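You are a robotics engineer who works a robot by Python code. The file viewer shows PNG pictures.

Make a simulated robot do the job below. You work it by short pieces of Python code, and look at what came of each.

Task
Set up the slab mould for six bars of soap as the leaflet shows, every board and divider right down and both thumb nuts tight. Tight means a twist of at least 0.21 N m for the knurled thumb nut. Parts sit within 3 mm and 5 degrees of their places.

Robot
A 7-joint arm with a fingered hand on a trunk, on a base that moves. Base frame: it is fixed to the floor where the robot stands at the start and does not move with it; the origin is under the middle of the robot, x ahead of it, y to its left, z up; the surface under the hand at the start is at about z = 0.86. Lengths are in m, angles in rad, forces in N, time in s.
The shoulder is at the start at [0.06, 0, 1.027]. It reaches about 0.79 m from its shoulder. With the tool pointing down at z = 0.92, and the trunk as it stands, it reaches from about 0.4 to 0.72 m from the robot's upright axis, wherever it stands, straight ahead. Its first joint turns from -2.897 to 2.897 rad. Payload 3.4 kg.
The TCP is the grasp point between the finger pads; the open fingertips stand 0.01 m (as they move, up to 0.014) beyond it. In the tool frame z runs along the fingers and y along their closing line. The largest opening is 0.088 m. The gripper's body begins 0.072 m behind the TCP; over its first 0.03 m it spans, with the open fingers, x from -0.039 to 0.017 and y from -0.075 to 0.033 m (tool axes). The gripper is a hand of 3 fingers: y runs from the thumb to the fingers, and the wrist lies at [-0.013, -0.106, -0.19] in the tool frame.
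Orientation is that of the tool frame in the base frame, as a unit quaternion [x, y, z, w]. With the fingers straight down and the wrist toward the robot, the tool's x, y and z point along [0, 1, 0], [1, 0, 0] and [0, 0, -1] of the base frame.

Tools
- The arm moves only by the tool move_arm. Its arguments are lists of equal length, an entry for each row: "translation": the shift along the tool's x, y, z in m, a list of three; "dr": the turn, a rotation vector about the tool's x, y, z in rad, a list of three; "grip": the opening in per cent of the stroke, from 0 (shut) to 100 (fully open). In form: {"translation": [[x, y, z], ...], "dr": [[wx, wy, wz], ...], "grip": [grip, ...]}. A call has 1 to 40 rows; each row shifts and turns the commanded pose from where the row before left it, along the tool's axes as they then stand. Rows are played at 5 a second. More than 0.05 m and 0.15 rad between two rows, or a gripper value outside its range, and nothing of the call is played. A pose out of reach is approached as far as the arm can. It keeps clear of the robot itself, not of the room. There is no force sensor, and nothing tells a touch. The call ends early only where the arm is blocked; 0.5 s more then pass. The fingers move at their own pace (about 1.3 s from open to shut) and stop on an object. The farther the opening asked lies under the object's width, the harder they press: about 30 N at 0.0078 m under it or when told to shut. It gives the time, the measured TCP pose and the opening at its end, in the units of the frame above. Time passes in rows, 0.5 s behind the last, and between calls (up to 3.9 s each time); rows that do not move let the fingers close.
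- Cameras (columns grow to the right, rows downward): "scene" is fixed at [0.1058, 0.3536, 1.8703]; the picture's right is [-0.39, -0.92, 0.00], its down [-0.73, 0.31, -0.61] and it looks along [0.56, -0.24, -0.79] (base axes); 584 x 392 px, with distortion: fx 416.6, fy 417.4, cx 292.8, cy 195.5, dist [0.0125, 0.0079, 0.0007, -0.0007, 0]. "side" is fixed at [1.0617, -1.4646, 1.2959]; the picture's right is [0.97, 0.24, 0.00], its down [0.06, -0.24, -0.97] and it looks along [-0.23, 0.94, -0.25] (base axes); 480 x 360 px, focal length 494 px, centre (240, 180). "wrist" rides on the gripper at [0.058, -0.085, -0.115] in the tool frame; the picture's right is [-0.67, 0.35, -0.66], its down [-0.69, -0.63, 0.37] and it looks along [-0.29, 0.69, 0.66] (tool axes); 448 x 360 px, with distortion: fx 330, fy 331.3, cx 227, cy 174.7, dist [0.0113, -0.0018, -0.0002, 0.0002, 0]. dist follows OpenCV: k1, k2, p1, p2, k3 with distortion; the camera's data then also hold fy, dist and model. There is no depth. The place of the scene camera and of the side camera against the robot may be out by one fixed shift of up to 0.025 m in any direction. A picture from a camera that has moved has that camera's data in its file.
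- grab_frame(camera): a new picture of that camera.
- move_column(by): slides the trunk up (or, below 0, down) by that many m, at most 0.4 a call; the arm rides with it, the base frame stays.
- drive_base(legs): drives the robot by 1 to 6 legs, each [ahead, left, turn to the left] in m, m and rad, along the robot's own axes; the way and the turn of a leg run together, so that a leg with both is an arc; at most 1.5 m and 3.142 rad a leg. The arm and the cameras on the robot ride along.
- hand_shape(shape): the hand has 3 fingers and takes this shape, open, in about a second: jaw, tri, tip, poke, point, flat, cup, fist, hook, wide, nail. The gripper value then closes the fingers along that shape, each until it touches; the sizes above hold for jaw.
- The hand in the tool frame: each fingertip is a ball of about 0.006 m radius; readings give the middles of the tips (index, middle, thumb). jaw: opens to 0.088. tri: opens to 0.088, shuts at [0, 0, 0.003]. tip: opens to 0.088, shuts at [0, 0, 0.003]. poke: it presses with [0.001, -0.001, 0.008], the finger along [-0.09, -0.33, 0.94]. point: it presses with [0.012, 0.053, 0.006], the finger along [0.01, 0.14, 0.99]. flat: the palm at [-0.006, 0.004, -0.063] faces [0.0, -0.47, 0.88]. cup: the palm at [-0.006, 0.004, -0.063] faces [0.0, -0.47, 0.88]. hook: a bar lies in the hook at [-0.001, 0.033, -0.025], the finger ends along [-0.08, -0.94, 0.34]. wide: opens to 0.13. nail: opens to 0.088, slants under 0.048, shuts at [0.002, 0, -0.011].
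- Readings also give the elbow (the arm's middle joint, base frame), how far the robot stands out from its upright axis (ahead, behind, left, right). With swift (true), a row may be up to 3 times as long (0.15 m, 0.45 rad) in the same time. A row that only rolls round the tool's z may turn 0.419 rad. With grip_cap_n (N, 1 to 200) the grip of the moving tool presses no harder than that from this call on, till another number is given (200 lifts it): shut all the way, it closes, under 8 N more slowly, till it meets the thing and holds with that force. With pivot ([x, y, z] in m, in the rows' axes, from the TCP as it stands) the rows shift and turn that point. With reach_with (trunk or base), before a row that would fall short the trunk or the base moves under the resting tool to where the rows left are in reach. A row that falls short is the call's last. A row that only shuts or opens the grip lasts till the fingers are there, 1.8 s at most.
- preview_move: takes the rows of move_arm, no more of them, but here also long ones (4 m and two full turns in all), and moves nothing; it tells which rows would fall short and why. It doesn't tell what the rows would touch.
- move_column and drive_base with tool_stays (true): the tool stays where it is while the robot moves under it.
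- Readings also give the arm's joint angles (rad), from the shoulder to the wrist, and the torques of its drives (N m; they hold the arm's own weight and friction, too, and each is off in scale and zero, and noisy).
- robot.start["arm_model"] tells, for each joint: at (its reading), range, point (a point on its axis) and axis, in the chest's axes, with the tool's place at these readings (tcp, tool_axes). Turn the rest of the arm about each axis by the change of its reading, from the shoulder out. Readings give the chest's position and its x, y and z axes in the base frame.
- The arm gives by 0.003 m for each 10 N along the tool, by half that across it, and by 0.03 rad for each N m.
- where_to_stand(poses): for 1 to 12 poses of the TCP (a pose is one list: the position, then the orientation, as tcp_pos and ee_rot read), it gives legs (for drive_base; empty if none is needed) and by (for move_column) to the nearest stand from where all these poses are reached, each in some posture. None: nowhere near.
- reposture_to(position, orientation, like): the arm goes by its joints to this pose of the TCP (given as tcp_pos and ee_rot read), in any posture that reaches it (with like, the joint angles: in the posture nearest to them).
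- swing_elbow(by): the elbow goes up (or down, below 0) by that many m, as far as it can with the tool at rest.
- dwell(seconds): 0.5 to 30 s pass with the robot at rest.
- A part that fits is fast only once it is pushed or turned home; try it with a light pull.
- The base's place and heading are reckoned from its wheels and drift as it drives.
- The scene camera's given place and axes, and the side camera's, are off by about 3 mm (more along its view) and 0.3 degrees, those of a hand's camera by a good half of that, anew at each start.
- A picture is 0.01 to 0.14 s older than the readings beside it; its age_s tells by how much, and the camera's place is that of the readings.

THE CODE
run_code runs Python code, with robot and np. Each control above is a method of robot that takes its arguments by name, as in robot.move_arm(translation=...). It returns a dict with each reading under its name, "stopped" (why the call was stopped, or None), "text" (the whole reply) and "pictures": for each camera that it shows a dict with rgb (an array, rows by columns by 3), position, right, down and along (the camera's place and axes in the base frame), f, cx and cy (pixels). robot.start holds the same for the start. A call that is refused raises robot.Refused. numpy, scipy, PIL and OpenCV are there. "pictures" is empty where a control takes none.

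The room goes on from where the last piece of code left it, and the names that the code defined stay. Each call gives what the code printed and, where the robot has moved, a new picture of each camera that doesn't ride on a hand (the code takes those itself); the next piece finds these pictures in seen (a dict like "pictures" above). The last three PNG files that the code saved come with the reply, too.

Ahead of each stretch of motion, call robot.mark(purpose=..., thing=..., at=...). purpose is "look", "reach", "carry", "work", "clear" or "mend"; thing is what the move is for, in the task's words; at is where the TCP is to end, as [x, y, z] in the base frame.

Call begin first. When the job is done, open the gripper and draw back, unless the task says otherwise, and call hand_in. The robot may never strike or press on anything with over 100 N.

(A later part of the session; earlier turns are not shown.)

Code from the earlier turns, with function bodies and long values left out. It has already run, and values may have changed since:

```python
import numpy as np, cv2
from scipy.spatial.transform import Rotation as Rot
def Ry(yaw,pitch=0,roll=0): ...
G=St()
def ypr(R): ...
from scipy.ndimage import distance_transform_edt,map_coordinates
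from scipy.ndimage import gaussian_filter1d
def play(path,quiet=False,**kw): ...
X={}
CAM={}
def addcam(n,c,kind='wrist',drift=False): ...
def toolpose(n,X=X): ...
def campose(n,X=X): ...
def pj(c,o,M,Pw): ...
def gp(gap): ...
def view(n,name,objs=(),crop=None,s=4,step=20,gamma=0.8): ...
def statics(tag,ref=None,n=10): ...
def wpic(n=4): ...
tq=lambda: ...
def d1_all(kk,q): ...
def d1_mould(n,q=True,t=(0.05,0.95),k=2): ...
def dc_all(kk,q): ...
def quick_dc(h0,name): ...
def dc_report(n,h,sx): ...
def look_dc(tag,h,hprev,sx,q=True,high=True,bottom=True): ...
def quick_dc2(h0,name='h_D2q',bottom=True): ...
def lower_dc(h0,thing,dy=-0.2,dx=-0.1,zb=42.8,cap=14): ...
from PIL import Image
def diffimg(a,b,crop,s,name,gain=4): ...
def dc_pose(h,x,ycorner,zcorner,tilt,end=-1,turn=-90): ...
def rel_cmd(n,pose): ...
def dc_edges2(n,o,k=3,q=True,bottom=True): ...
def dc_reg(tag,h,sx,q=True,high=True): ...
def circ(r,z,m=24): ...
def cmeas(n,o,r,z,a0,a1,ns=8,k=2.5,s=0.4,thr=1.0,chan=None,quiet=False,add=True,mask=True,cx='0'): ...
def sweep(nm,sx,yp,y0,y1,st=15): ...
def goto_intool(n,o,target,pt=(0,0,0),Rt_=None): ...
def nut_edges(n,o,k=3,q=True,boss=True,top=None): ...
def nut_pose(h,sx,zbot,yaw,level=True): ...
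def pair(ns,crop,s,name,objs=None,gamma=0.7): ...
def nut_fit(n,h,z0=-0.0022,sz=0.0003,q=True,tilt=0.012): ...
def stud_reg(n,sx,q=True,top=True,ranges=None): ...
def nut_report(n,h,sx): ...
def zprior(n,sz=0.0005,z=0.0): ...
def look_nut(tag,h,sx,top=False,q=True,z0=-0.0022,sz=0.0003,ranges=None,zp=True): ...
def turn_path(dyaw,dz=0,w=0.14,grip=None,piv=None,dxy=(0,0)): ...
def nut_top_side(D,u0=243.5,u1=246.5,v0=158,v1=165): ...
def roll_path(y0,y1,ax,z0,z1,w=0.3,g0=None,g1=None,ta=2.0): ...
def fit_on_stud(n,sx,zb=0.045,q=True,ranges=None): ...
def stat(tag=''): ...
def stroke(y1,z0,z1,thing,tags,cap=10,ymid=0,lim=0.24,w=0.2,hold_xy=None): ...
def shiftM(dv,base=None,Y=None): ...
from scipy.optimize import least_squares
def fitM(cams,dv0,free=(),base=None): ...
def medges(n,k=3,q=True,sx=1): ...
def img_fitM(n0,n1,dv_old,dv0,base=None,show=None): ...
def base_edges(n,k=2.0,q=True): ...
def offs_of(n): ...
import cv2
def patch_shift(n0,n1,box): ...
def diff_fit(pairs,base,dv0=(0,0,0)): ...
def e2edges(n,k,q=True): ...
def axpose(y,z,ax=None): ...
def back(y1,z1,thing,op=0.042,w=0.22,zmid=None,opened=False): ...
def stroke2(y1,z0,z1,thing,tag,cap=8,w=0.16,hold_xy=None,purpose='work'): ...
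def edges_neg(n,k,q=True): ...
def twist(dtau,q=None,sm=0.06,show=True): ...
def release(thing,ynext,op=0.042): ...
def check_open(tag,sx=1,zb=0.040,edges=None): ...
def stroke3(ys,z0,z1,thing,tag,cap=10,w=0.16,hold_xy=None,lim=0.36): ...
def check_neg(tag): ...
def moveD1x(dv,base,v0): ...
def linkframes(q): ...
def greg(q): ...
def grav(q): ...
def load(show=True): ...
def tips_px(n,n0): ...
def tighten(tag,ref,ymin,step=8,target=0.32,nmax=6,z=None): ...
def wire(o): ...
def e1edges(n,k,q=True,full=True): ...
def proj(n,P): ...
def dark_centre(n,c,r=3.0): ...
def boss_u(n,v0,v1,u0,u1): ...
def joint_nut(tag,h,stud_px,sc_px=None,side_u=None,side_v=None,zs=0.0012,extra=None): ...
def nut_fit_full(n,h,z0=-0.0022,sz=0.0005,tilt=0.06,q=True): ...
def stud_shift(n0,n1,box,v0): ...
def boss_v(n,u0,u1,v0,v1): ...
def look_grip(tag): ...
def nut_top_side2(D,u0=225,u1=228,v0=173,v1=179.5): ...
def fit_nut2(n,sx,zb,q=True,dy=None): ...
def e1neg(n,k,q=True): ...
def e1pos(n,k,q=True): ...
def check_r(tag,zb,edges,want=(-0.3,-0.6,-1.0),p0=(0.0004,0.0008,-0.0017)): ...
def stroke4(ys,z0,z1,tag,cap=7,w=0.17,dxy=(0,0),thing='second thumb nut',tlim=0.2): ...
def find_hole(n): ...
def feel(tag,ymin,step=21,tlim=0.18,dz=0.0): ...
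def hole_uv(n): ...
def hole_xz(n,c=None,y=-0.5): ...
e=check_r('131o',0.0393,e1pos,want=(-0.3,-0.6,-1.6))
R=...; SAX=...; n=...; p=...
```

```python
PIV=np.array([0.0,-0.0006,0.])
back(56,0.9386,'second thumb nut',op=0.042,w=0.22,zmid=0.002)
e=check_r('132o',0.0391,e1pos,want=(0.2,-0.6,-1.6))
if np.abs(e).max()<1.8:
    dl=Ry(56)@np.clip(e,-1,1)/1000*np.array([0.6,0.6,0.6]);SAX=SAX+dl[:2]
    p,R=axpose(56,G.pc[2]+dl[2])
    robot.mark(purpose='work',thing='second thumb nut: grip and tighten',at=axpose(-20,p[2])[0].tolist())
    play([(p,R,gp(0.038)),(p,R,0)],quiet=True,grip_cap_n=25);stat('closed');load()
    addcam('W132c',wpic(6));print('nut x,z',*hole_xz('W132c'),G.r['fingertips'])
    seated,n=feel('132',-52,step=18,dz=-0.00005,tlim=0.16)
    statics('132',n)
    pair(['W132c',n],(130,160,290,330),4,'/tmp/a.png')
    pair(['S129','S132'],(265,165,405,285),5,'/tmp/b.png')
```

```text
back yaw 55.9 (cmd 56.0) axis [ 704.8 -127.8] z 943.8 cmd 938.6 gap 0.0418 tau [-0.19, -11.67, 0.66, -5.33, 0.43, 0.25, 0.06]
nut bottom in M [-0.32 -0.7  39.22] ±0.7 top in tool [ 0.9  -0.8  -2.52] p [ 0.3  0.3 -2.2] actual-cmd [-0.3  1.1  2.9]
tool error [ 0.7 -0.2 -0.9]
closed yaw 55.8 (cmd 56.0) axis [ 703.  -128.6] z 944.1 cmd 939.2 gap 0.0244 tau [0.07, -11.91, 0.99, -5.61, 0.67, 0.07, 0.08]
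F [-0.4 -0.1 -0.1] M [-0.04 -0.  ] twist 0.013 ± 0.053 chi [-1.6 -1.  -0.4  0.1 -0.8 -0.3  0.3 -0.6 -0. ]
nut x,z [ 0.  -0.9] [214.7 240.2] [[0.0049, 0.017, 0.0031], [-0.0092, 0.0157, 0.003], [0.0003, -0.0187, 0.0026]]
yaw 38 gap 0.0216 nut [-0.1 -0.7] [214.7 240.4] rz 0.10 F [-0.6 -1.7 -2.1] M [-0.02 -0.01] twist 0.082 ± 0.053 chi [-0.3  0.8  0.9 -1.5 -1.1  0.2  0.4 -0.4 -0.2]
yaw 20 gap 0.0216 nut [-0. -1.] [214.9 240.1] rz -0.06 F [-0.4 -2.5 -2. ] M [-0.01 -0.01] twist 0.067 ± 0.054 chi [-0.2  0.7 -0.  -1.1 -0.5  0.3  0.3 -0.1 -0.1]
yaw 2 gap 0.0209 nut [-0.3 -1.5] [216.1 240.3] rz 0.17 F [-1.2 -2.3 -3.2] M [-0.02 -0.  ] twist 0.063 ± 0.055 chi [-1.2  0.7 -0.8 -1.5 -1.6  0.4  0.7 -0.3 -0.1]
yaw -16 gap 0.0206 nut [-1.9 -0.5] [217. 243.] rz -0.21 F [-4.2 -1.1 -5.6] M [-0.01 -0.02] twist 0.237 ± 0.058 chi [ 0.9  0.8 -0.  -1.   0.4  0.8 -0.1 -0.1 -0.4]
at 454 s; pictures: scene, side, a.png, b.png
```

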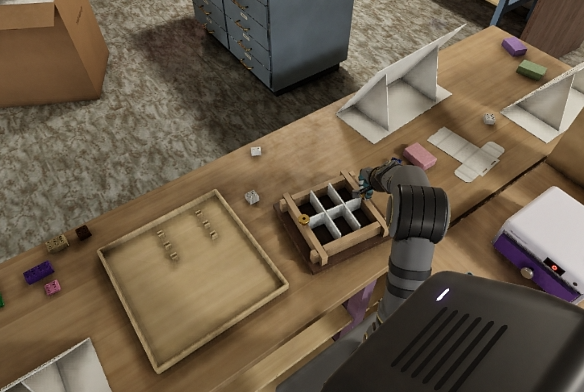

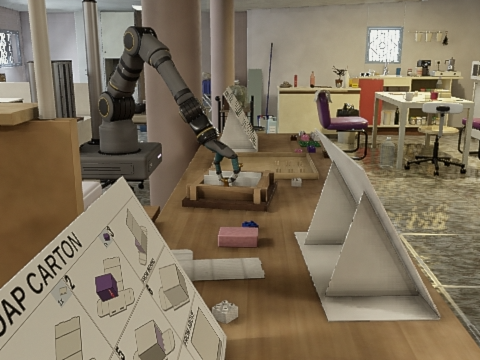

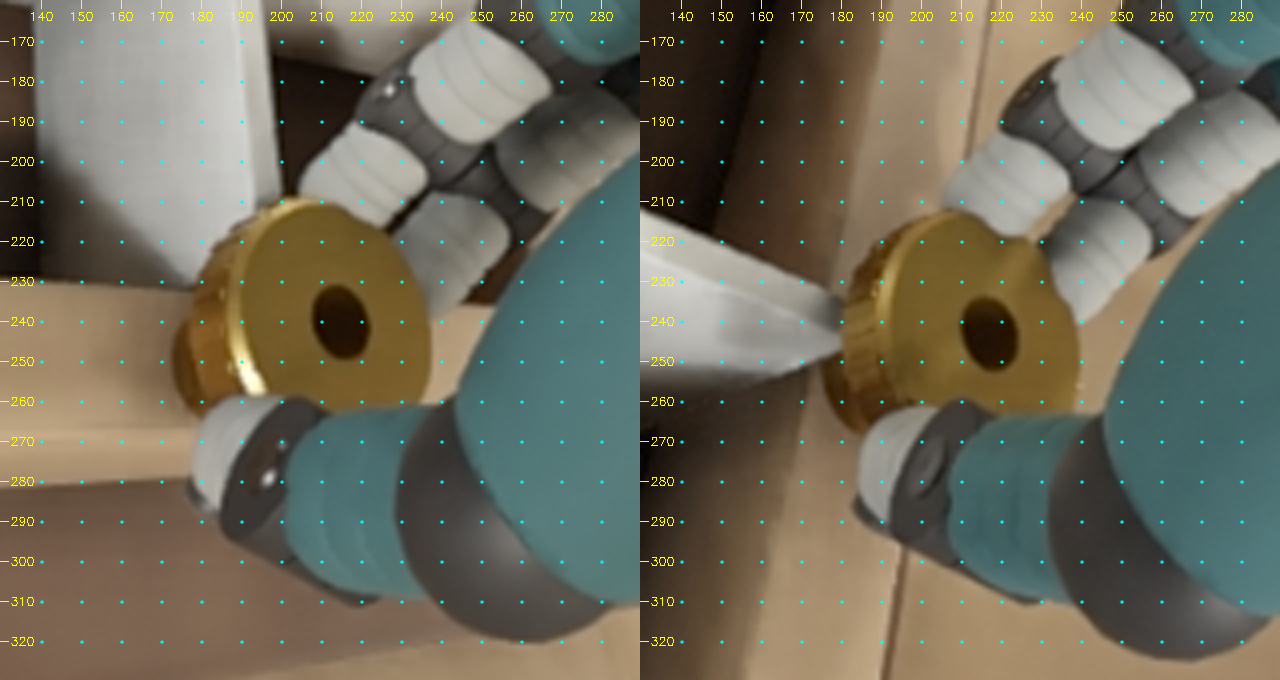

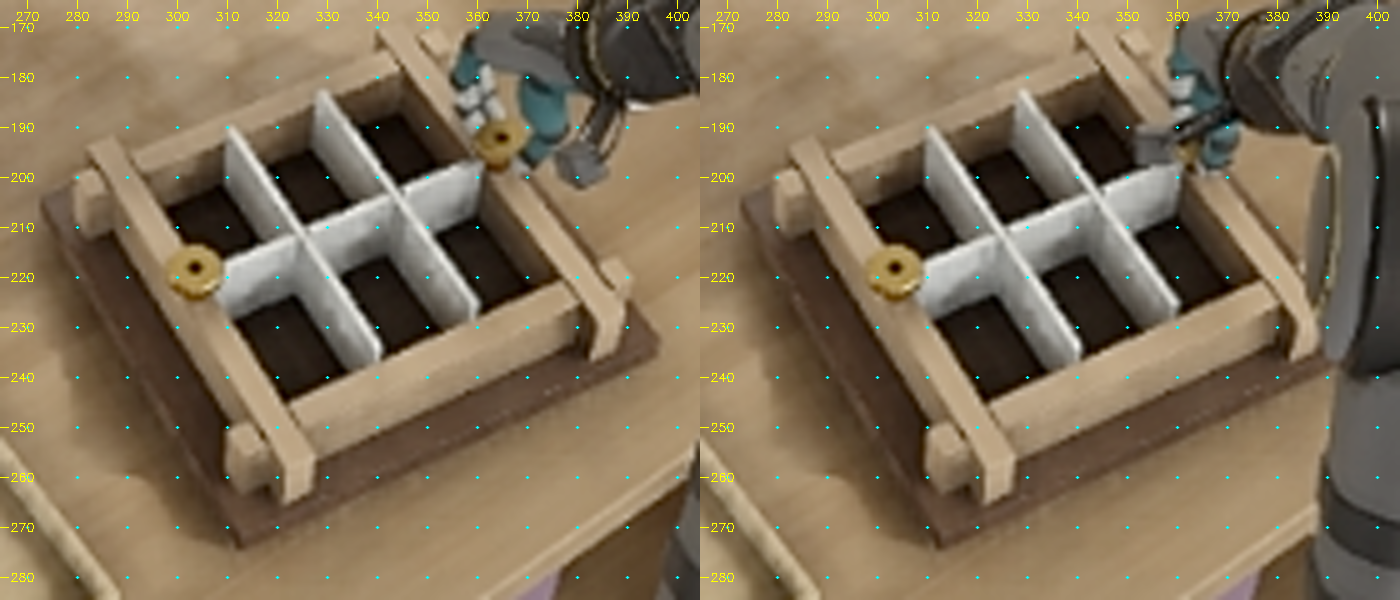

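```python
robot.mark(purpose='work',thing='second thumb nut: tighten',at=axpose(-25,G.pc[2]-0.003)[0].tolist())
def tstep(dy,dz,tag):
    y0=ypr(G.Rc)[0];zz=G.pc[2]
    play([axpose(y0+dy*f,zz+dz*g)+(0,) for f,g in((0.1,0.5),(0.4,0.9),(0.8,1.0),(1.0,1.0))],quiet=True)
    n='W'+tag;addcam(n,wpic(4));xz,uv=hole_xz(n)
    print('yaw %.0f'%(y0+dy),'gap',G.r['finger_gap'],'nut',xz,uv,'tips',tips_px(n,'W132c'),'rz %.2f'%np.degrees(Rot.from_matrix(G.Rc.T@CAM[n]['tool'][1]).as_rotvec())[2],end=' ');return load(),xz
print(tips_px('W132_3','W132c'))
w,xz=tstep(-7,-0.003,'133')
statics('133','W133')
pair(['W132_3','W133'],(130,160,290,330),4,'/tmp/a.png')
pair(['S132','S133'],(265,165,405,285),5,'/tmp/b.png')
```

```text
[array([7.01, 0.01]), array([4.95, 5.07])]
yaw -23 gap 0.0206 nut [-0.5 -0.5] [215. 241.] tips [array([5.76, 1.06]), array([7.09, 5.11])] rz -0.23 F [-3.9  0.   0. ] M [-0.   -0.01] twist 0.219 ± 0.060 chi [ 0.7  0.3  0.3 -0.5  0.2  0.4 -0.1 -0.1 -0.2]
at 456 s; pictures: scene, side, a.png, b.png
```

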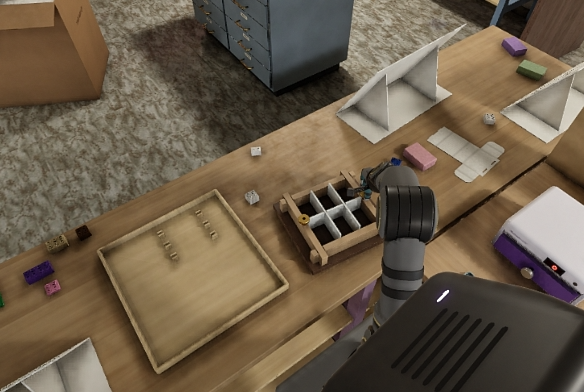

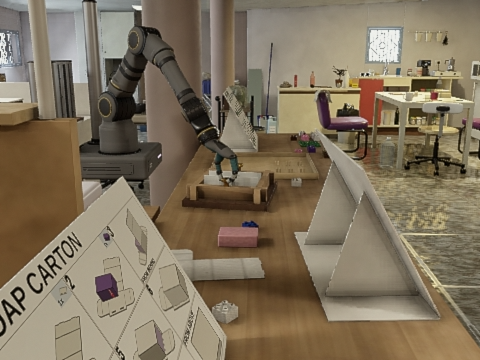

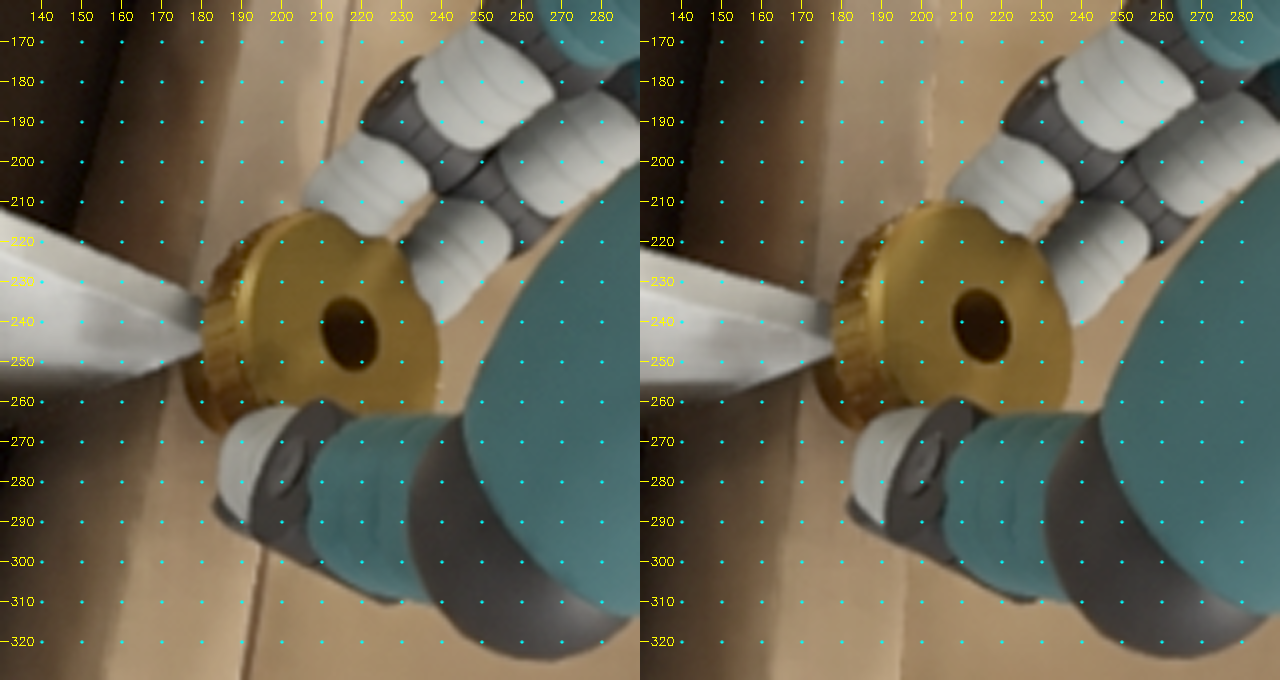

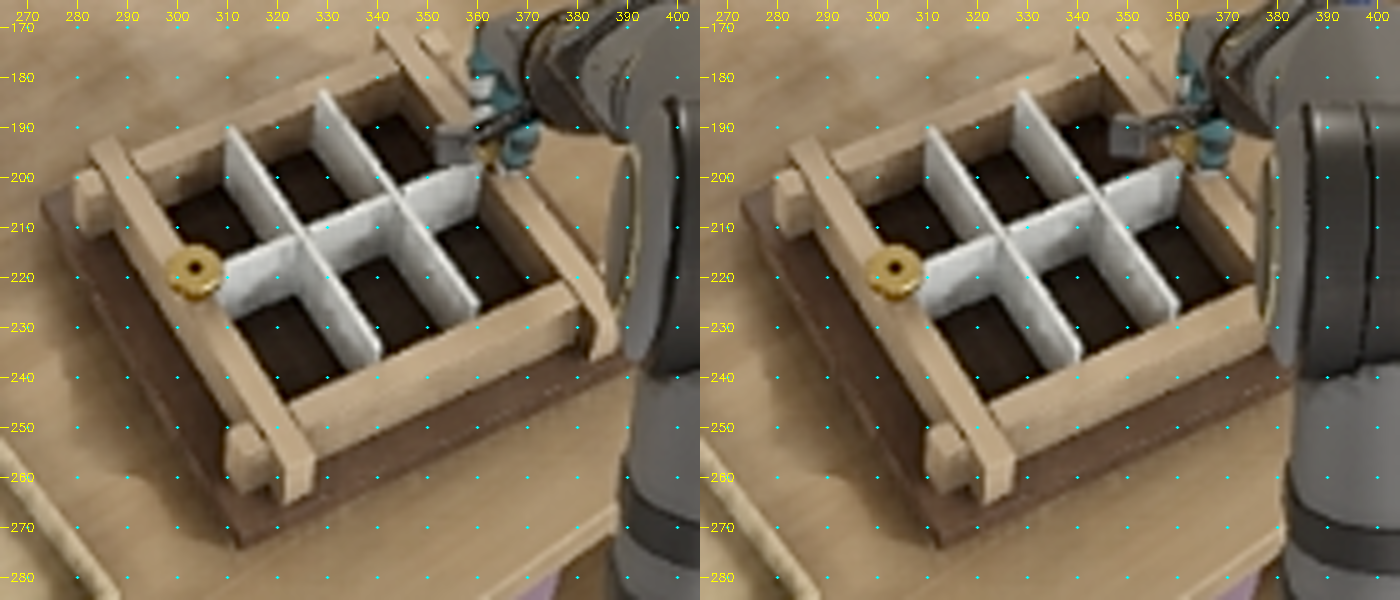

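```python
robot.mark(purpose='work',thing='second thumb nut: tighten',at=axpose(-45,G.pc[2]-0.001)[0].tolist())
for i in range(3):
    w,xz=tstep(-8,-0.0005,'134_%d'%i)
    if w[5]>0.37 or xz[0]<-2.3 or xz[0]>2 or np.linalg.norm(w[:2])>6: break
n='W134_%d'%i;statics('134',n)
pair(['W133',n],(130,160,290,330),4,'/tmp/a.png')
pair(['S133','S134'],(265,165,405,285),5,'/tmp/b.png')
```

```text
yaw -31 gap 0.0206 nut [-0.3 -1. ] [215.3 240.5] tips [array([6.16, 1.  ]), array([7.09, 5.05])] rz -0.37 F [-1.6 -1.2  2.2] M [0.01 0.  ] twist 0.254 ± 0.061 chi [ 0.  -0.4  0.2  0.6  0.9 -0.3 -0.3  0.1  0. ]
yaw -39 gap 0.0206 nut [ 0.4 -1.5] [214.9 239.2] tips [array([6.25, 1.05]), array([8.38, 5.77])] rz -0.20 F [-0.6 -2.4  4. ] M [-0.   -0.01] twist 0.312 ± 0.062 chi [ 0.3 -0.  -0.  -0.   1.   0.1 -0.4 -0.  -0.1]
yaw -47 gap 0.0197 nut [ 1.7 -1.9] [213.6 237.3] tips [array([7.01, 0.01]), array([8.22, 5.  ])] rz -0.38 F [2.8 1.5 3.5] M [0. 0.] twist 0.350 ± 0.062 chi [-0.1 -0.1  0.1  0.  -0.2 -0.1  0.1  0.   0. ]
at 460 s; pictures: scene, side, a.png, b.png
```

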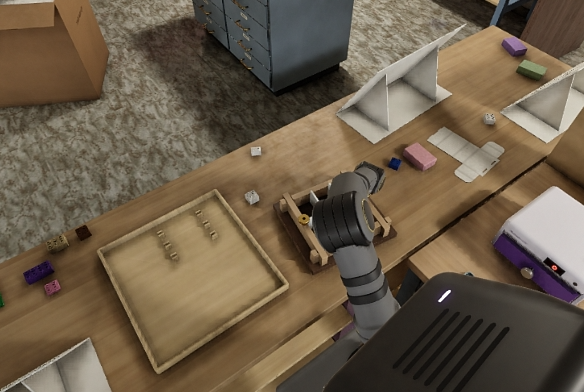

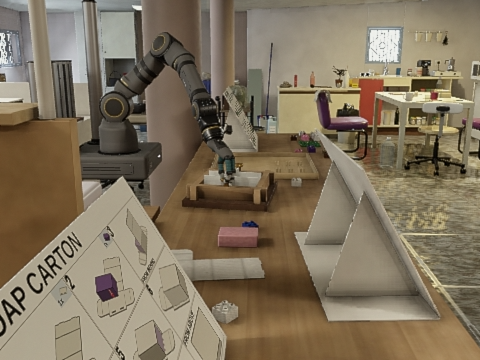

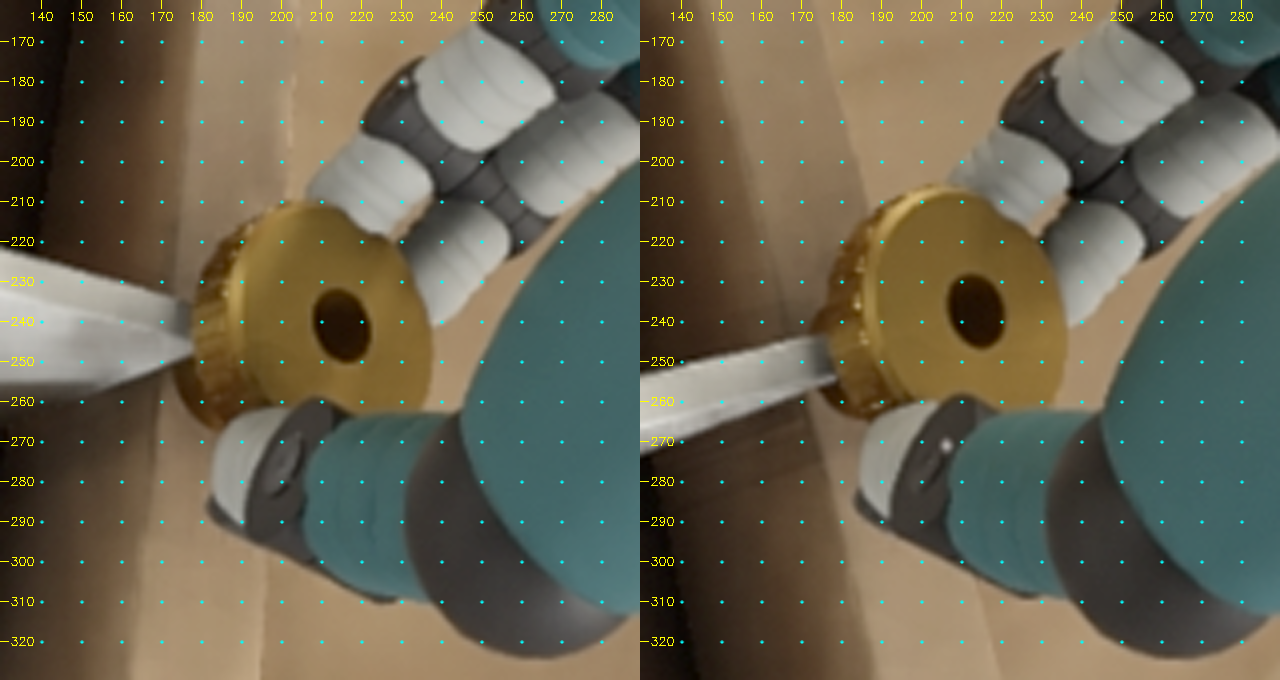

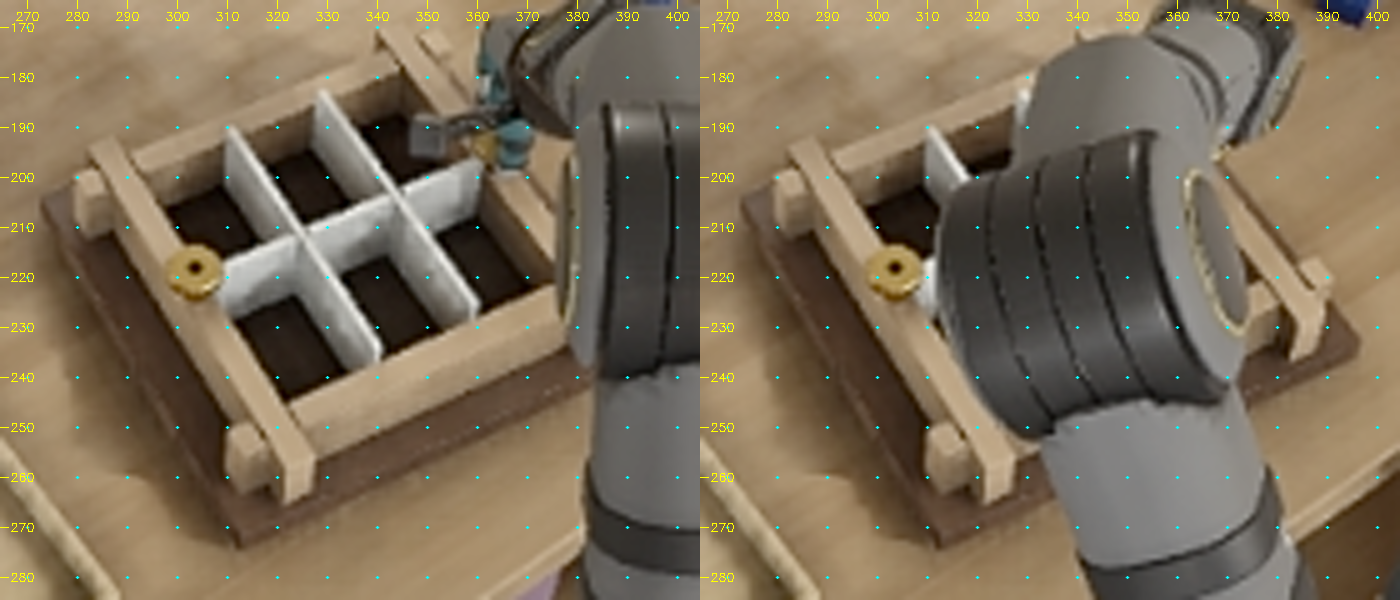

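```python
t1=tq()
robot.mark(purpose='work',thing='second thumb nut: open and roll the hand back for the last stroke',at=axpose(50,0.9378)[0].tolist())
play([(G.pc.copy(),G.Rc.copy(),gp(0.042))],quiet=True);stat('open');twist(t1-tq());load()
addcam('W135',wpic(4));print('rz %.2f'%np.degrees(Rot.from_matrix(G.Rc.T@CAM['W135']['tool'][1]).as_rotvec())[2])
back(50,0.9378,'second thumb nut',op=0.042,w=0.2,zmid=0.003,opened=True)
e=check_r('136o',0.039,e1pos,want=(0.0,-0.6,-2.0));load()
view('W136o','/tmp/a.png',[],crop=(110,170,280,330),s=5,step=10,gamma=0.7)
```

```text
open yaw -47.1 (cmd -47.0) axis [ 703.5 -128.4] z 941.0 cmd 934.5 gap 0.0413 tau [0.29, -9.04, -3.62, -4.21, 0.21, -0.51, 0.07]
F [3.6 1.4 3.4] M [ 0.01 -0.01] twist 0.340 ± 0.062 chi [ 1.2 -1.7  1.5  1.   0.8 -0.6 -0.3  0.1 -0.2]
F [-0.8  0.2  0.3] M [-0.01  0.02] twist 0.006 ± 0.062 chi [-1.3  1.6 -1.4 -0.9 -1.   0.5  0.4 -0.1  0.3]
rz 0.07
back yaw 49.7 (cmd 50.0) axis [ 703.1 -127.8] z 944.1 cmd 937.8 gap 0.0413 tau [0.13, -11.76, 0.87, -4.81, 0.51, 0.11, 0.05]
nut bottom in M [-0.41 -0.64 39.12] ±0.8 top in tool [-0.13  0.07 -1.83] p [ 0.4 -0.4 -2.8] actual-cmd [-1.3  0.8  4.3]
tool error [-0.1  0.7  0.2]
F [ 0.2 -0.5  0.6] M [-0.03 -0.01] twist -0.028 ± 0.053 chi [-1.6  0.3 -0.4 -1.3 -0.9  0.1  0.4 -0.5 -0.2]
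at 465 s; pictures: scene, side, a.png
```

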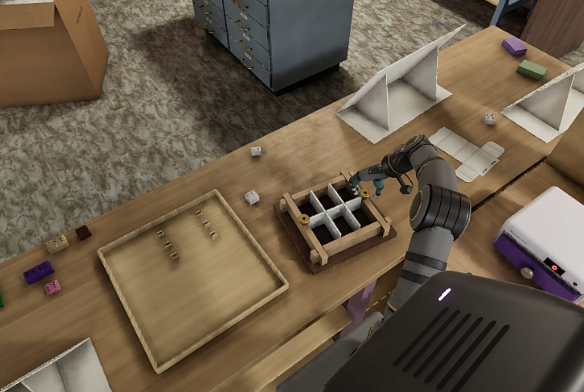

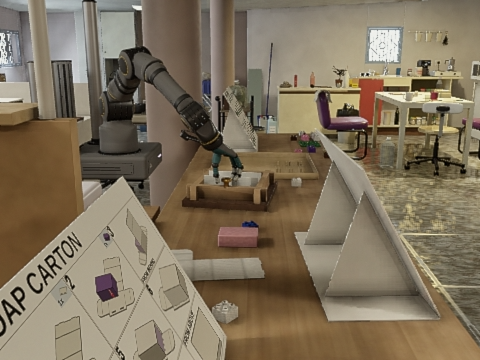

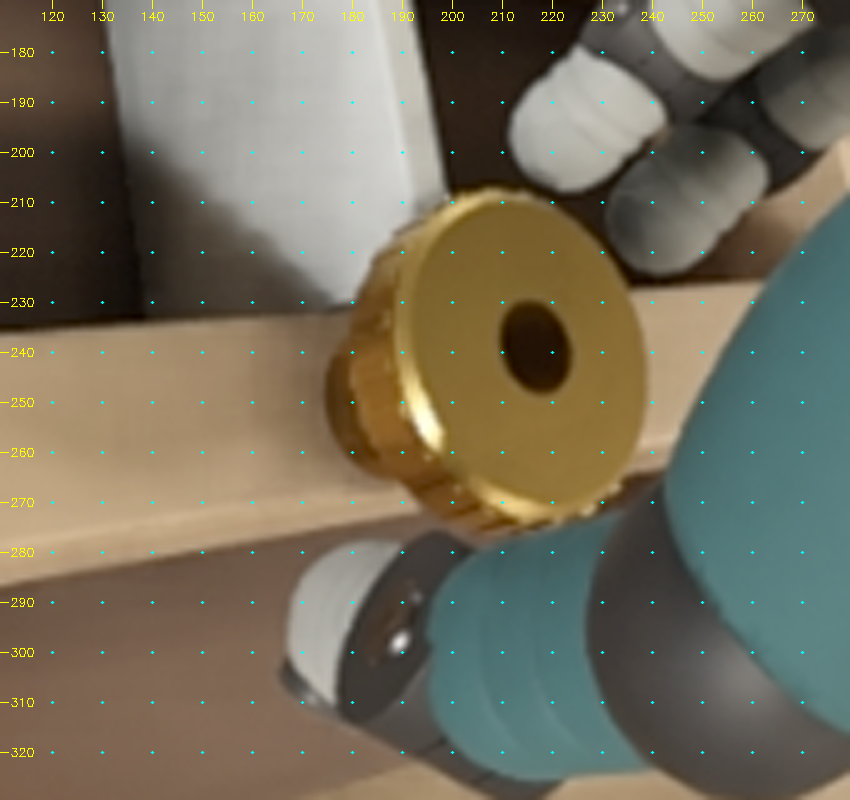

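```python
SAX=SAX+(Ry(50)@np.array([0,0.0004,0]))[:2]
p,R=axpose(50,0.9370)
robot.mark(purpose='work',thing='second thumb nut: grip and tighten',at=axpose(24,0.9362)[0].tolist())
play([(p,R,gp(0.037)),(p,R,0)],quiet=True,grip_cap_n=27);stat('closed');load()
addcam('W132c',wpic(6));print('nut x,z',*hole_xz('W132c'),'rz %.2f'%np.degrees(Rot.from_matrix(G.Rc.T@CAM['W132c']['tool'][1]).as_rotvec())[2])
for i,dy in enumerate((-14,-7,-6,-6)):
    w,xz=tstep(dy,-0.0004,'137_%d'%i)
    if w[5]>0.39 or xz[0]<-2.4 or xz[0]>2 or np.linalg.norm(w[:2])>6: break
n='W137_%d'%i;statics('137',n)
pair(['W132c',n],(130,160,290,330),4,'/tmp/a.png')
pair(['S134','S137'],(265,165,405,285),5,'/tmp/b.png')
```

```text
closed yaw 49.5 (cmd 50.0) axis [ 702.  -126.7] z 942.3 cmd 937.0 gap 0.0184 tau [0.91, -12.6, -0.23, -6.46, 0.31, -0.38, 0.01]
F [-2.1 -2.4 -0.8] M [-0.01  0.  ] twist 0.002 ± 0.053 chi [-0.2 -0.3  0.2  0.1 -0.2 -0.1  0.1 -0.1  0. ]
nut x,z [-1.5 -1.6] [218.  241.9] rz 0.36
yaw 36 gap 0.0174 nut [-3.2 -2. ] [221.2 244.1] tips [array([8.07, 5.94]), array([-1.98,  1.01])] rz -0.20 F [-3.3 -2.2  0.8] M [-0.01 -0.01] twist 0.157 ± 0.053 chi [-0.5  1.  -0.1 -1.5 -0.5  0.4  0.3 -0.2 -0.2]
at 468 s; pictures: scene, side, a.png, b.png
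```

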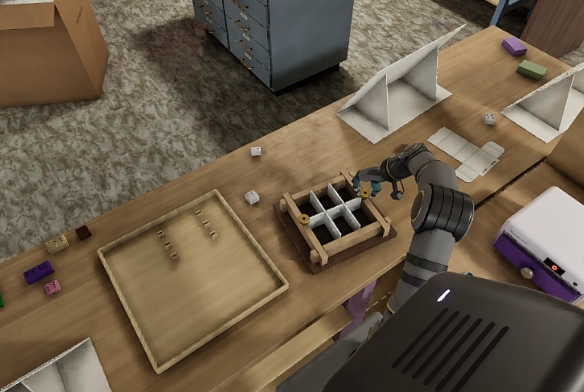

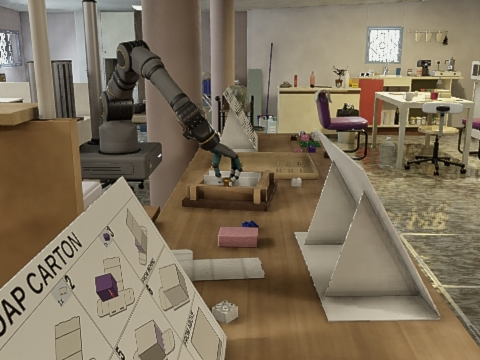

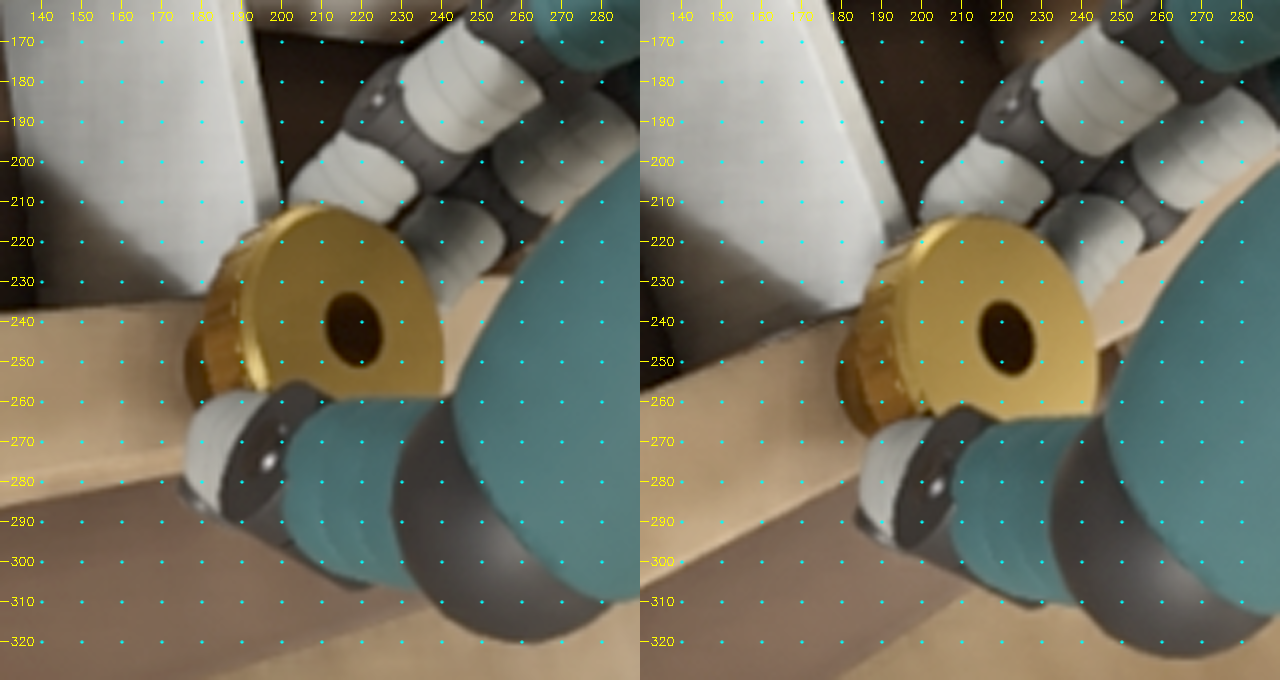

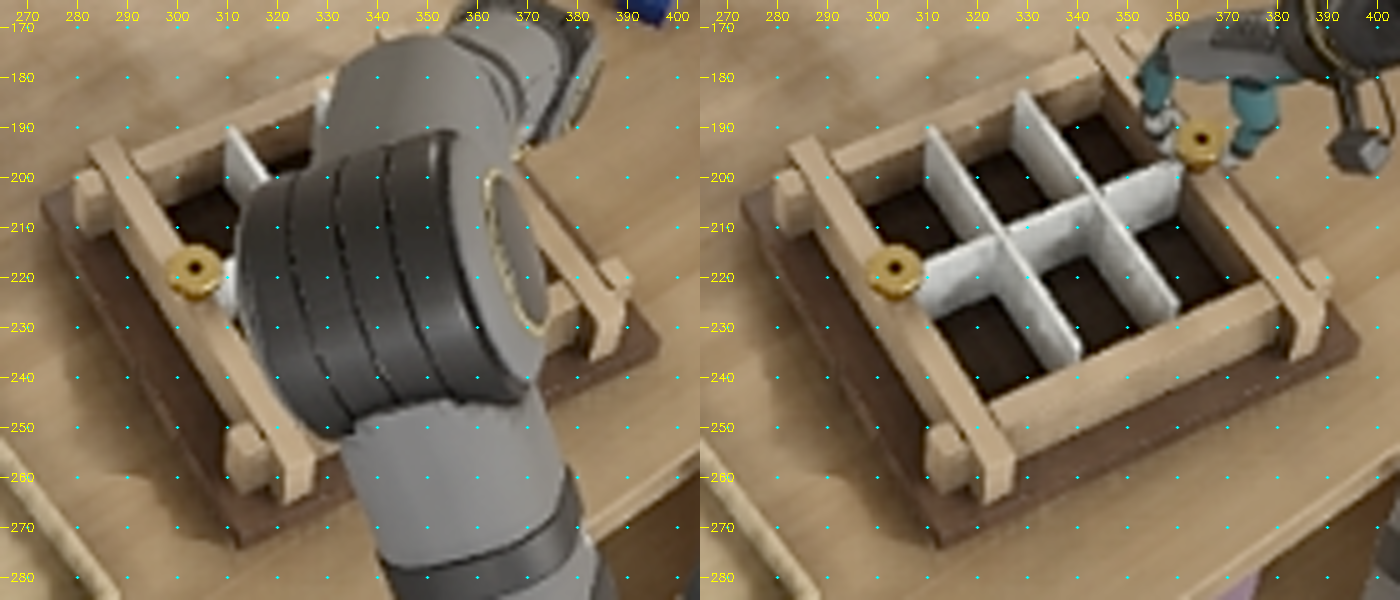

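```python
robot.mark(purpose='mend',thing='second thumb nut: centre the grip before the last turn',at=(G.pc-G.Rc[:,0]*0.0018).tolist())
t1=tq()
PIV=np.array([0.0016,-0.0011,0.])
p,R=axpose(36,0.9368)
play([(G.pc.copy(),G.Rc.copy(),gp(0.039)),((G.pc+p)/2,R,gp(0.039)),(p,R,gp(0.039))],quiet=True);stat('open');load()
e=check_r('138o',0.039,e1pos,want=(1.2,-0.6,-2.0))
```

```text
open yaw 35.9 (cmd 36.0) axis [ 702.3 -127.7] z 942.6 cmd 936.8 gap 0.0402 tau [-0.53, -10.86, 0.37, -5.3, 0.38, 0.18, 0.15]
F [ 0.6 -0.9  0.2] M [0.01 0.01] twist 0.048 ± 0.053 chi [ 0.7 -0.4  0.5  0.8  0.2 -0.2 -0.2  0.1  0.1]
nut bottom in M [-0.45 -0.56 38.79] ±0.9 top in tool [ 1.15 -1.21 -3.02] p [ 0.9  0.  -2.2] actual-cmd [-1.3  1.3  3.8]
tool error [-0.1 -0.6 -1. ]
at 470 s; pictures: scene, side
```

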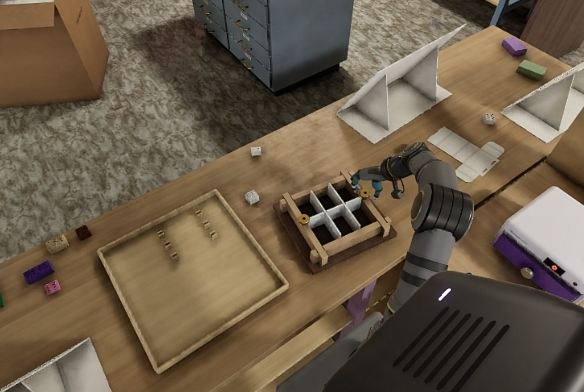

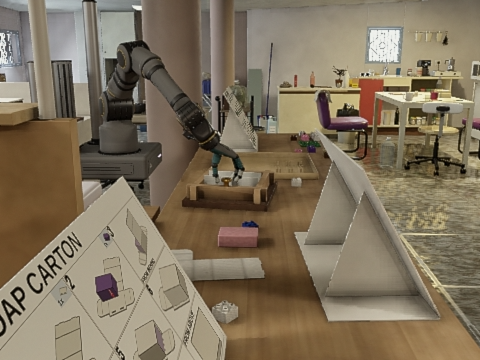

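```python
p,R=axpose(36,0.9372)
robot.mark(purpose='work',thing='second thumb nut: grip and tighten',at=axpose(8,0.9366)[0].tolist())
play([(p,R,gp(0.037)),(p,R,0)],quiet=True,grip_cap_n=25);stat('closed');load()
addcam('W132c',wpic(6));print('nut x,z',*hole_xz('W132c'),'rz %.2f'%np.degrees(Rot.from_matrix(G.Rc.T@CAM['W132c']['tool'][1]).as_rotvec())[2])
for i,dy in enumerate((-12,-8,-7,-6,-6)):
    w,xz=tstep(dy,-0.0003,'139_%d'%i)
    if w[5]>0.39 or xz[0]<-2.4 or xz[0]>2.6 or np.linalg.norm(w[:2])>6: break
n='W139_%d'%i;statics('139',n)
pair(['W132c',n],(130,160,290,330),4,'/tmp/a.png')
pair(['S137','S139'],(265,165,405,285),5,'/tmp/b.png')
```

```text
closed yaw 35.7 (cmd 36.0) axis [ 702.8 -128.1] z 942.9 cmd 937.2 gap 0.0214 tau [-0.5, -11.41, 0.7, -5.8, 0.57, 0.07, 0.11]
F [-0.1 -0.3 -0.7] M [-0.    0.01] twist 0.015 ± 0.053 chi [ 0.2 -0.5  0.4  0.6 -0.  -0.3 -0.  -0.   0.1]
nut x,z [ 1.3 -1.4] [213.4 238. ] rz 0.10
yaw 24 gap 0.0199 nut [ 1.2 -0.9] [213.  238.5] tips [array([4.34, 1.93]), array([-0.57,  0.87])] rz -0.08 F [ 0.5 -1.4 -2.8] M [-0.02 -0.01] twist 0.152 ± 0.054 chi [-1.   0.7 -0.4 -1.5 -0.9  0.3  0.4 -0.3 -0.1]
yaw 16 gap 0.0195 nut [ 2.7 -1.8] [212.  235.8] tips [array([6.27, 0.96]), array([-2.95, -1.01])] rz -0.15 F [ 1.6  0.8 -0.7] M [-0.   -0.01] twist 0.209 ± 0.054 chi [-0.   0.6 -0.2 -0.7 -0.1  0.3  0.1 -0.  -0.2]
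at 475 s; pictures: scene, side, a.png, b.png
```

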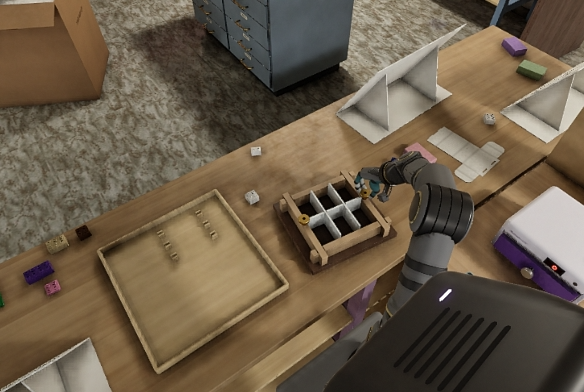

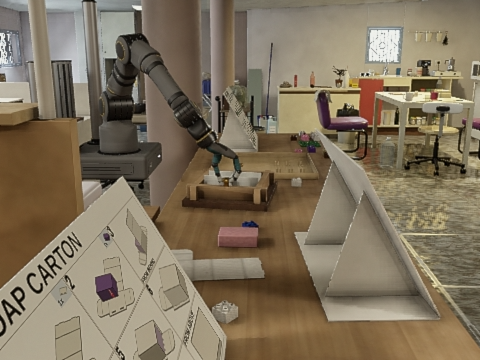

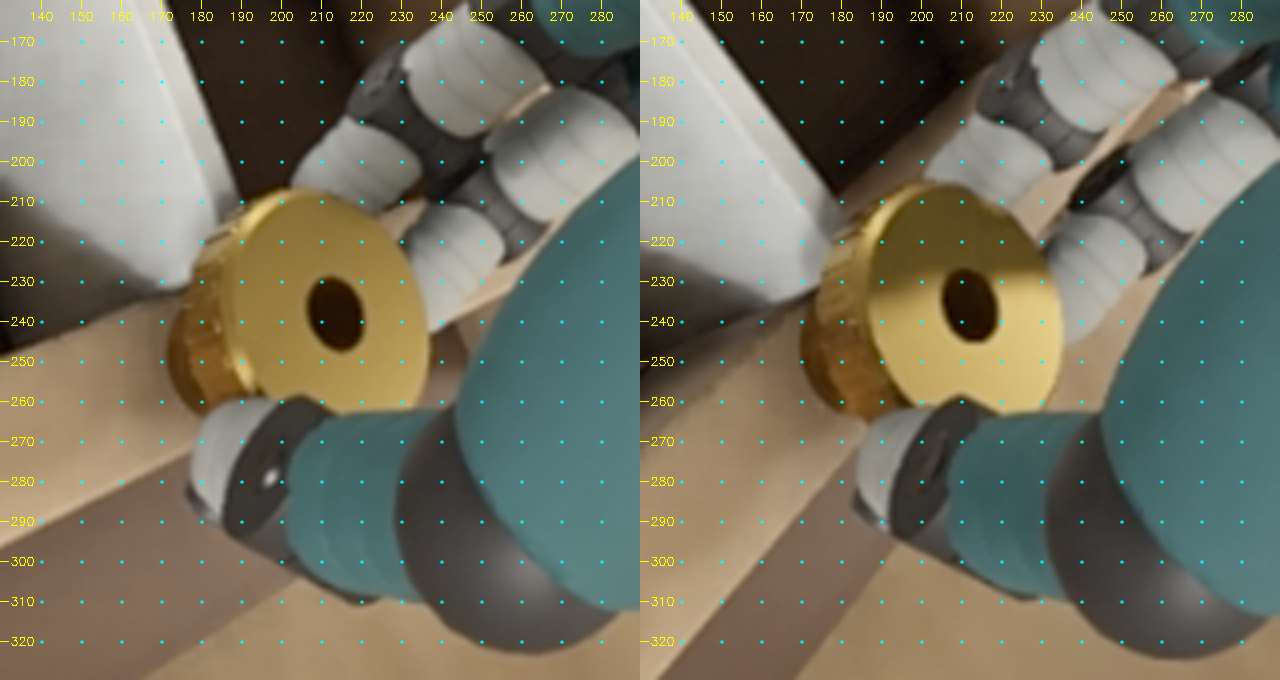

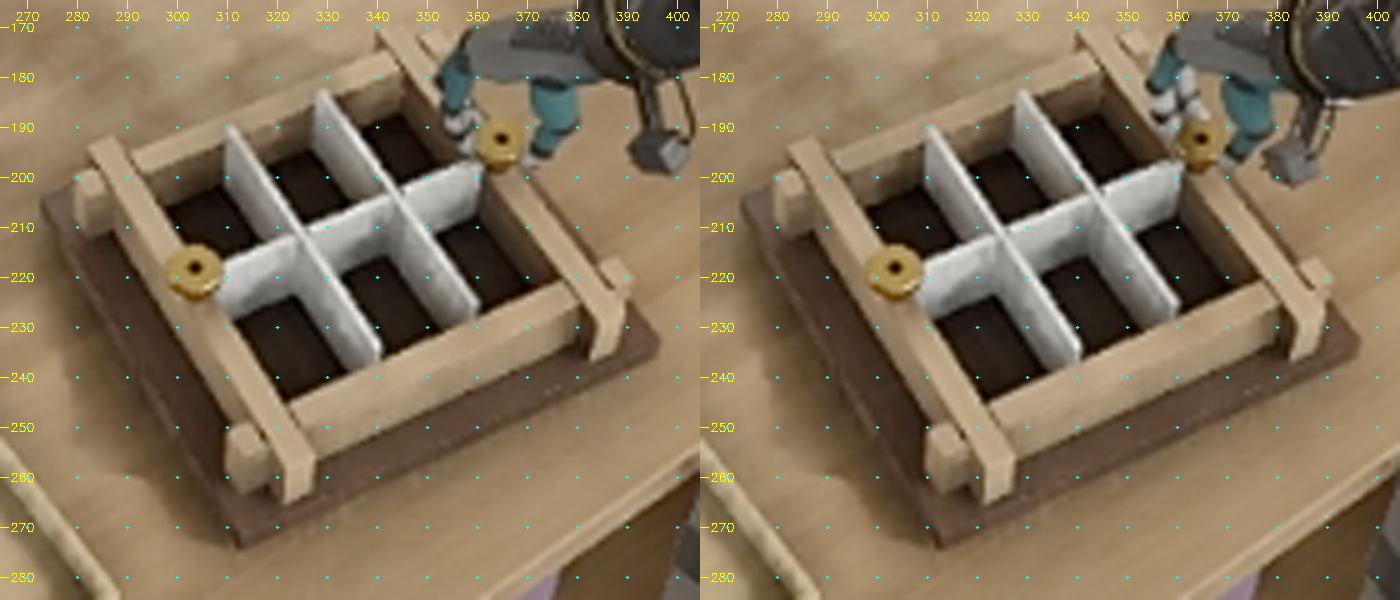

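```python
def knurl(n,y=None,span=(-75,55)):
    """profile of the nut's knurled side against the angle in the base frame"""
    c=CAM[n]['c'];uv=hole_uv(n);p,R=toolpose(n);c0,M_=campose(n)
    s=least_squares(lambda v:pj(c,c0,M_,(p+R@np.array([v[0],-0.7,v[1]])/1000)[None])[0]-uv,[-1.,-1.]).x
    top=p+R@np.array([s[0],-0.7,s[1]])/1000;v=c0-top;a0=np.degrees(np.arctan2(v[1],v[0]));ang=a0+np.arange(span[0],span[1],0.5)
    zs=np.linspace(-0.0015,-0.008,14);f=c['f32'].mean(2);im=[]
    for z in zs:
        P=top+np.c_[0.0142*np.cos(np.radians(ang)),0.0142*np.sin(np.radians(ang)),np.full(len(ang),z)];u=pj(c,c0,M_,P);im.append(map_coordinates(f,[u[:,1],u[:,0]],order=3))
    return ang,np.array(im)
def kspec(n,Ns=np.arange(14,64)):
    ang,im=knurl(n);pr=np.log(im[3:-2].mean(0));pr=pr-gaussian_filter1d(pr,12);wn=np.hanning(len(pr))
    return np.array([np.sum(pr*wn*np.exp(-1j*N*np.radians(ang)))/wn.sum() for N in Ns])
names=['W135','W136o','W137_0','W138o','W132c','W139_0','W139_1']
Ns_=np.arange(14,64);S_=np.array([np.abs(kspec(n)) for n in names+['W131o','W132o','W129o','W108','W110']]).mean(0);print(Ns_[np.argsort(-S_)[:8]],np.sort(-S_)[:8].round(4))
rows=[]
for n in names:
    ang,im=knurl(n);pr=np.log(im);pr=pr-gaussian_filter1d(pr,12,axis=1);rows.append(np.clip(128+pr*900,0,255));rows.append(np.zeros((2,pr.shape[1])));print(n,ang[0].round(1))
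Image.fromarray(np.vstack(rows).astype(np.uint8)).resize((1300,len(names)*16*5),Image.BICUBIC).save('/tmp/a.png')
```

```text
[20 19 21 14 18 15 16 17] [-0.0278 -0.0268 -0.0252 -0.024  -0.0236 -0.0232 -0.0216 -0.0213]
W135 22.9
W136o -240.6
W137_0 104.6
W138o -254.0
W132c -253.7
W139_0 94.3
W139_1 87.2
at 475 s; pictures: a.png
```

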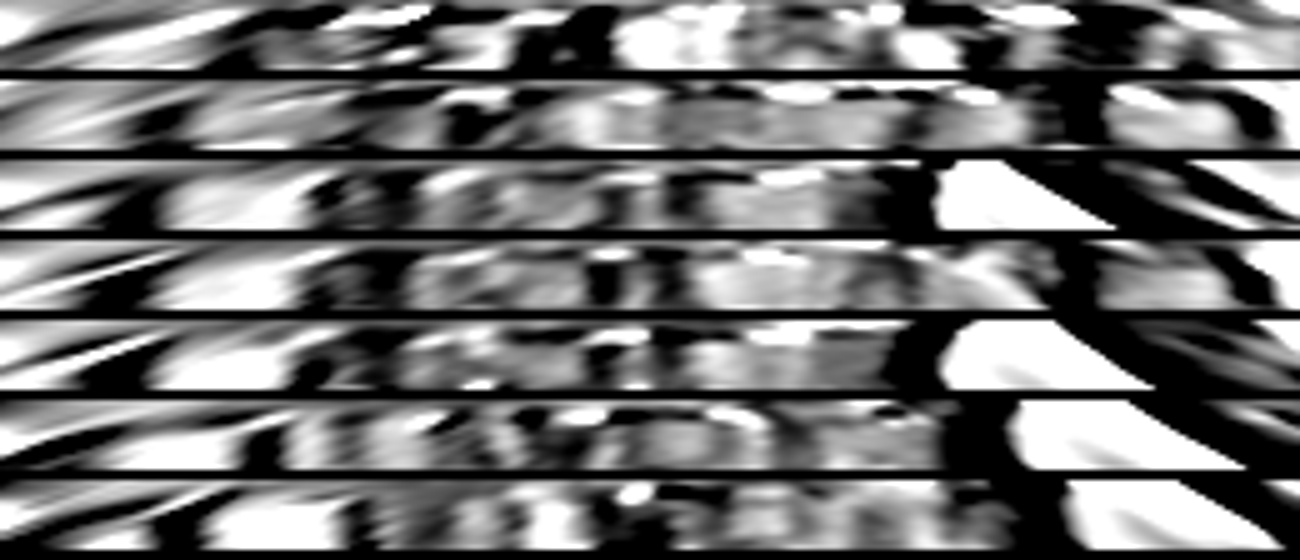

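```python
def strip(names,file):
    rows=[];out=[]
    a_ref=None
    A=[knurl(n,span=(-60,30)) for n in names]
    lo=min((a[0][0]-A[0][0][0]+180)%360-180 for a in A);base=A[0][0][0]+lo;W_=0
    for n,(ang,im) in zip(names,A):
        off=int(round((((ang[0]-base+180)%360)-180)/0.5));pr=np.log(im);pr=pr-gaussian_filter1d(pr,14,axis=1);rows.append((off,np.clip(128+pr*600,0,255)));W_=max(W_,off+pr.shape[1])
        q=pr[2:-1].mean(0)[30:-10];wn=np.hanning(len(q));z=np.sum(q*wn*np.exp(-1j*20*np.radians(ang[30:-10])))/wn.sum()
        print(n,'yaw %.0f'%ypr(CAM[n]['tool'][1])[0],'phase %.1f amp %.3f'%((-np.degrees(np.angle(z))/20)%18,abs(z)))
    I=np.zeros((16*len(rows),W_))
    for i,(off,r) in enumerate(rows): I[16*i:16*i+14,off:off+r.shape[1]]=r
    Image.fromarray(I.astype(np.uint8)).resize((W_*4,len(rows)*16*4),Image.BICUBIC).save(file)
strip(['W132_0','W132_1','W132_2','W132_3','W133','W134_0','W134_1','W134_2','W135'],'/tmp/a.png')
print();strip(['W108','W109c','W109_0','W109_1','W109_2','W110'],'/tmp/b.png')
print();strip(['W136o','W137_0','W138o','W132c','W139_0','W139_1'],'/tmp/c.png')
```

```text
W132_0 yaw 38 phase 5.1 amp 0.035
W132_1 yaw 20 phase 2.3 amp 0.031
W132_2 yaw 2 phase 15.3 amp 0.027
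W132_3 yaw -16 phase 1.7 amp 0.021
W133 yaw -23 phase 14.4 amp 0.020
W134_0 yaw -31 phase 8.4 amp 0.040
W134_1 yaw -39 phase 2.8 amp 0.048
W134_2 yaw -47 phase 1.2 amp 0.045
W135 yaw -47 phase 0.7 amp 0.058

W108 yaw 70 phase 11.8 amp 0.038
W109c yaw 70 phase 10.6 amp 0.072
W109_0 yaw 62 phase 11.4 amp 0.034
W109_1 yaw 54 phase 14.0 amp 0.025
W109_2 yaw 47 phase 6.7 amp 0.021
W110 yaw 46 phase 4.8 amp 0.027

W136o yaw 50 phase 0.5 amp 0.031
W137_0 yaw 36 phase 3.3 amp 0.023
W138o yaw 36 phase 0.6 amp 0.019
W132c yaw 36 phase 4.6 amp 0.016
W139_0 yaw 24 phase 4.8 amp 0.010
W139_1 yaw 16 phase 16.7 amp 0.021
at 475 s; pictures: a.png, b.png, c.png
```

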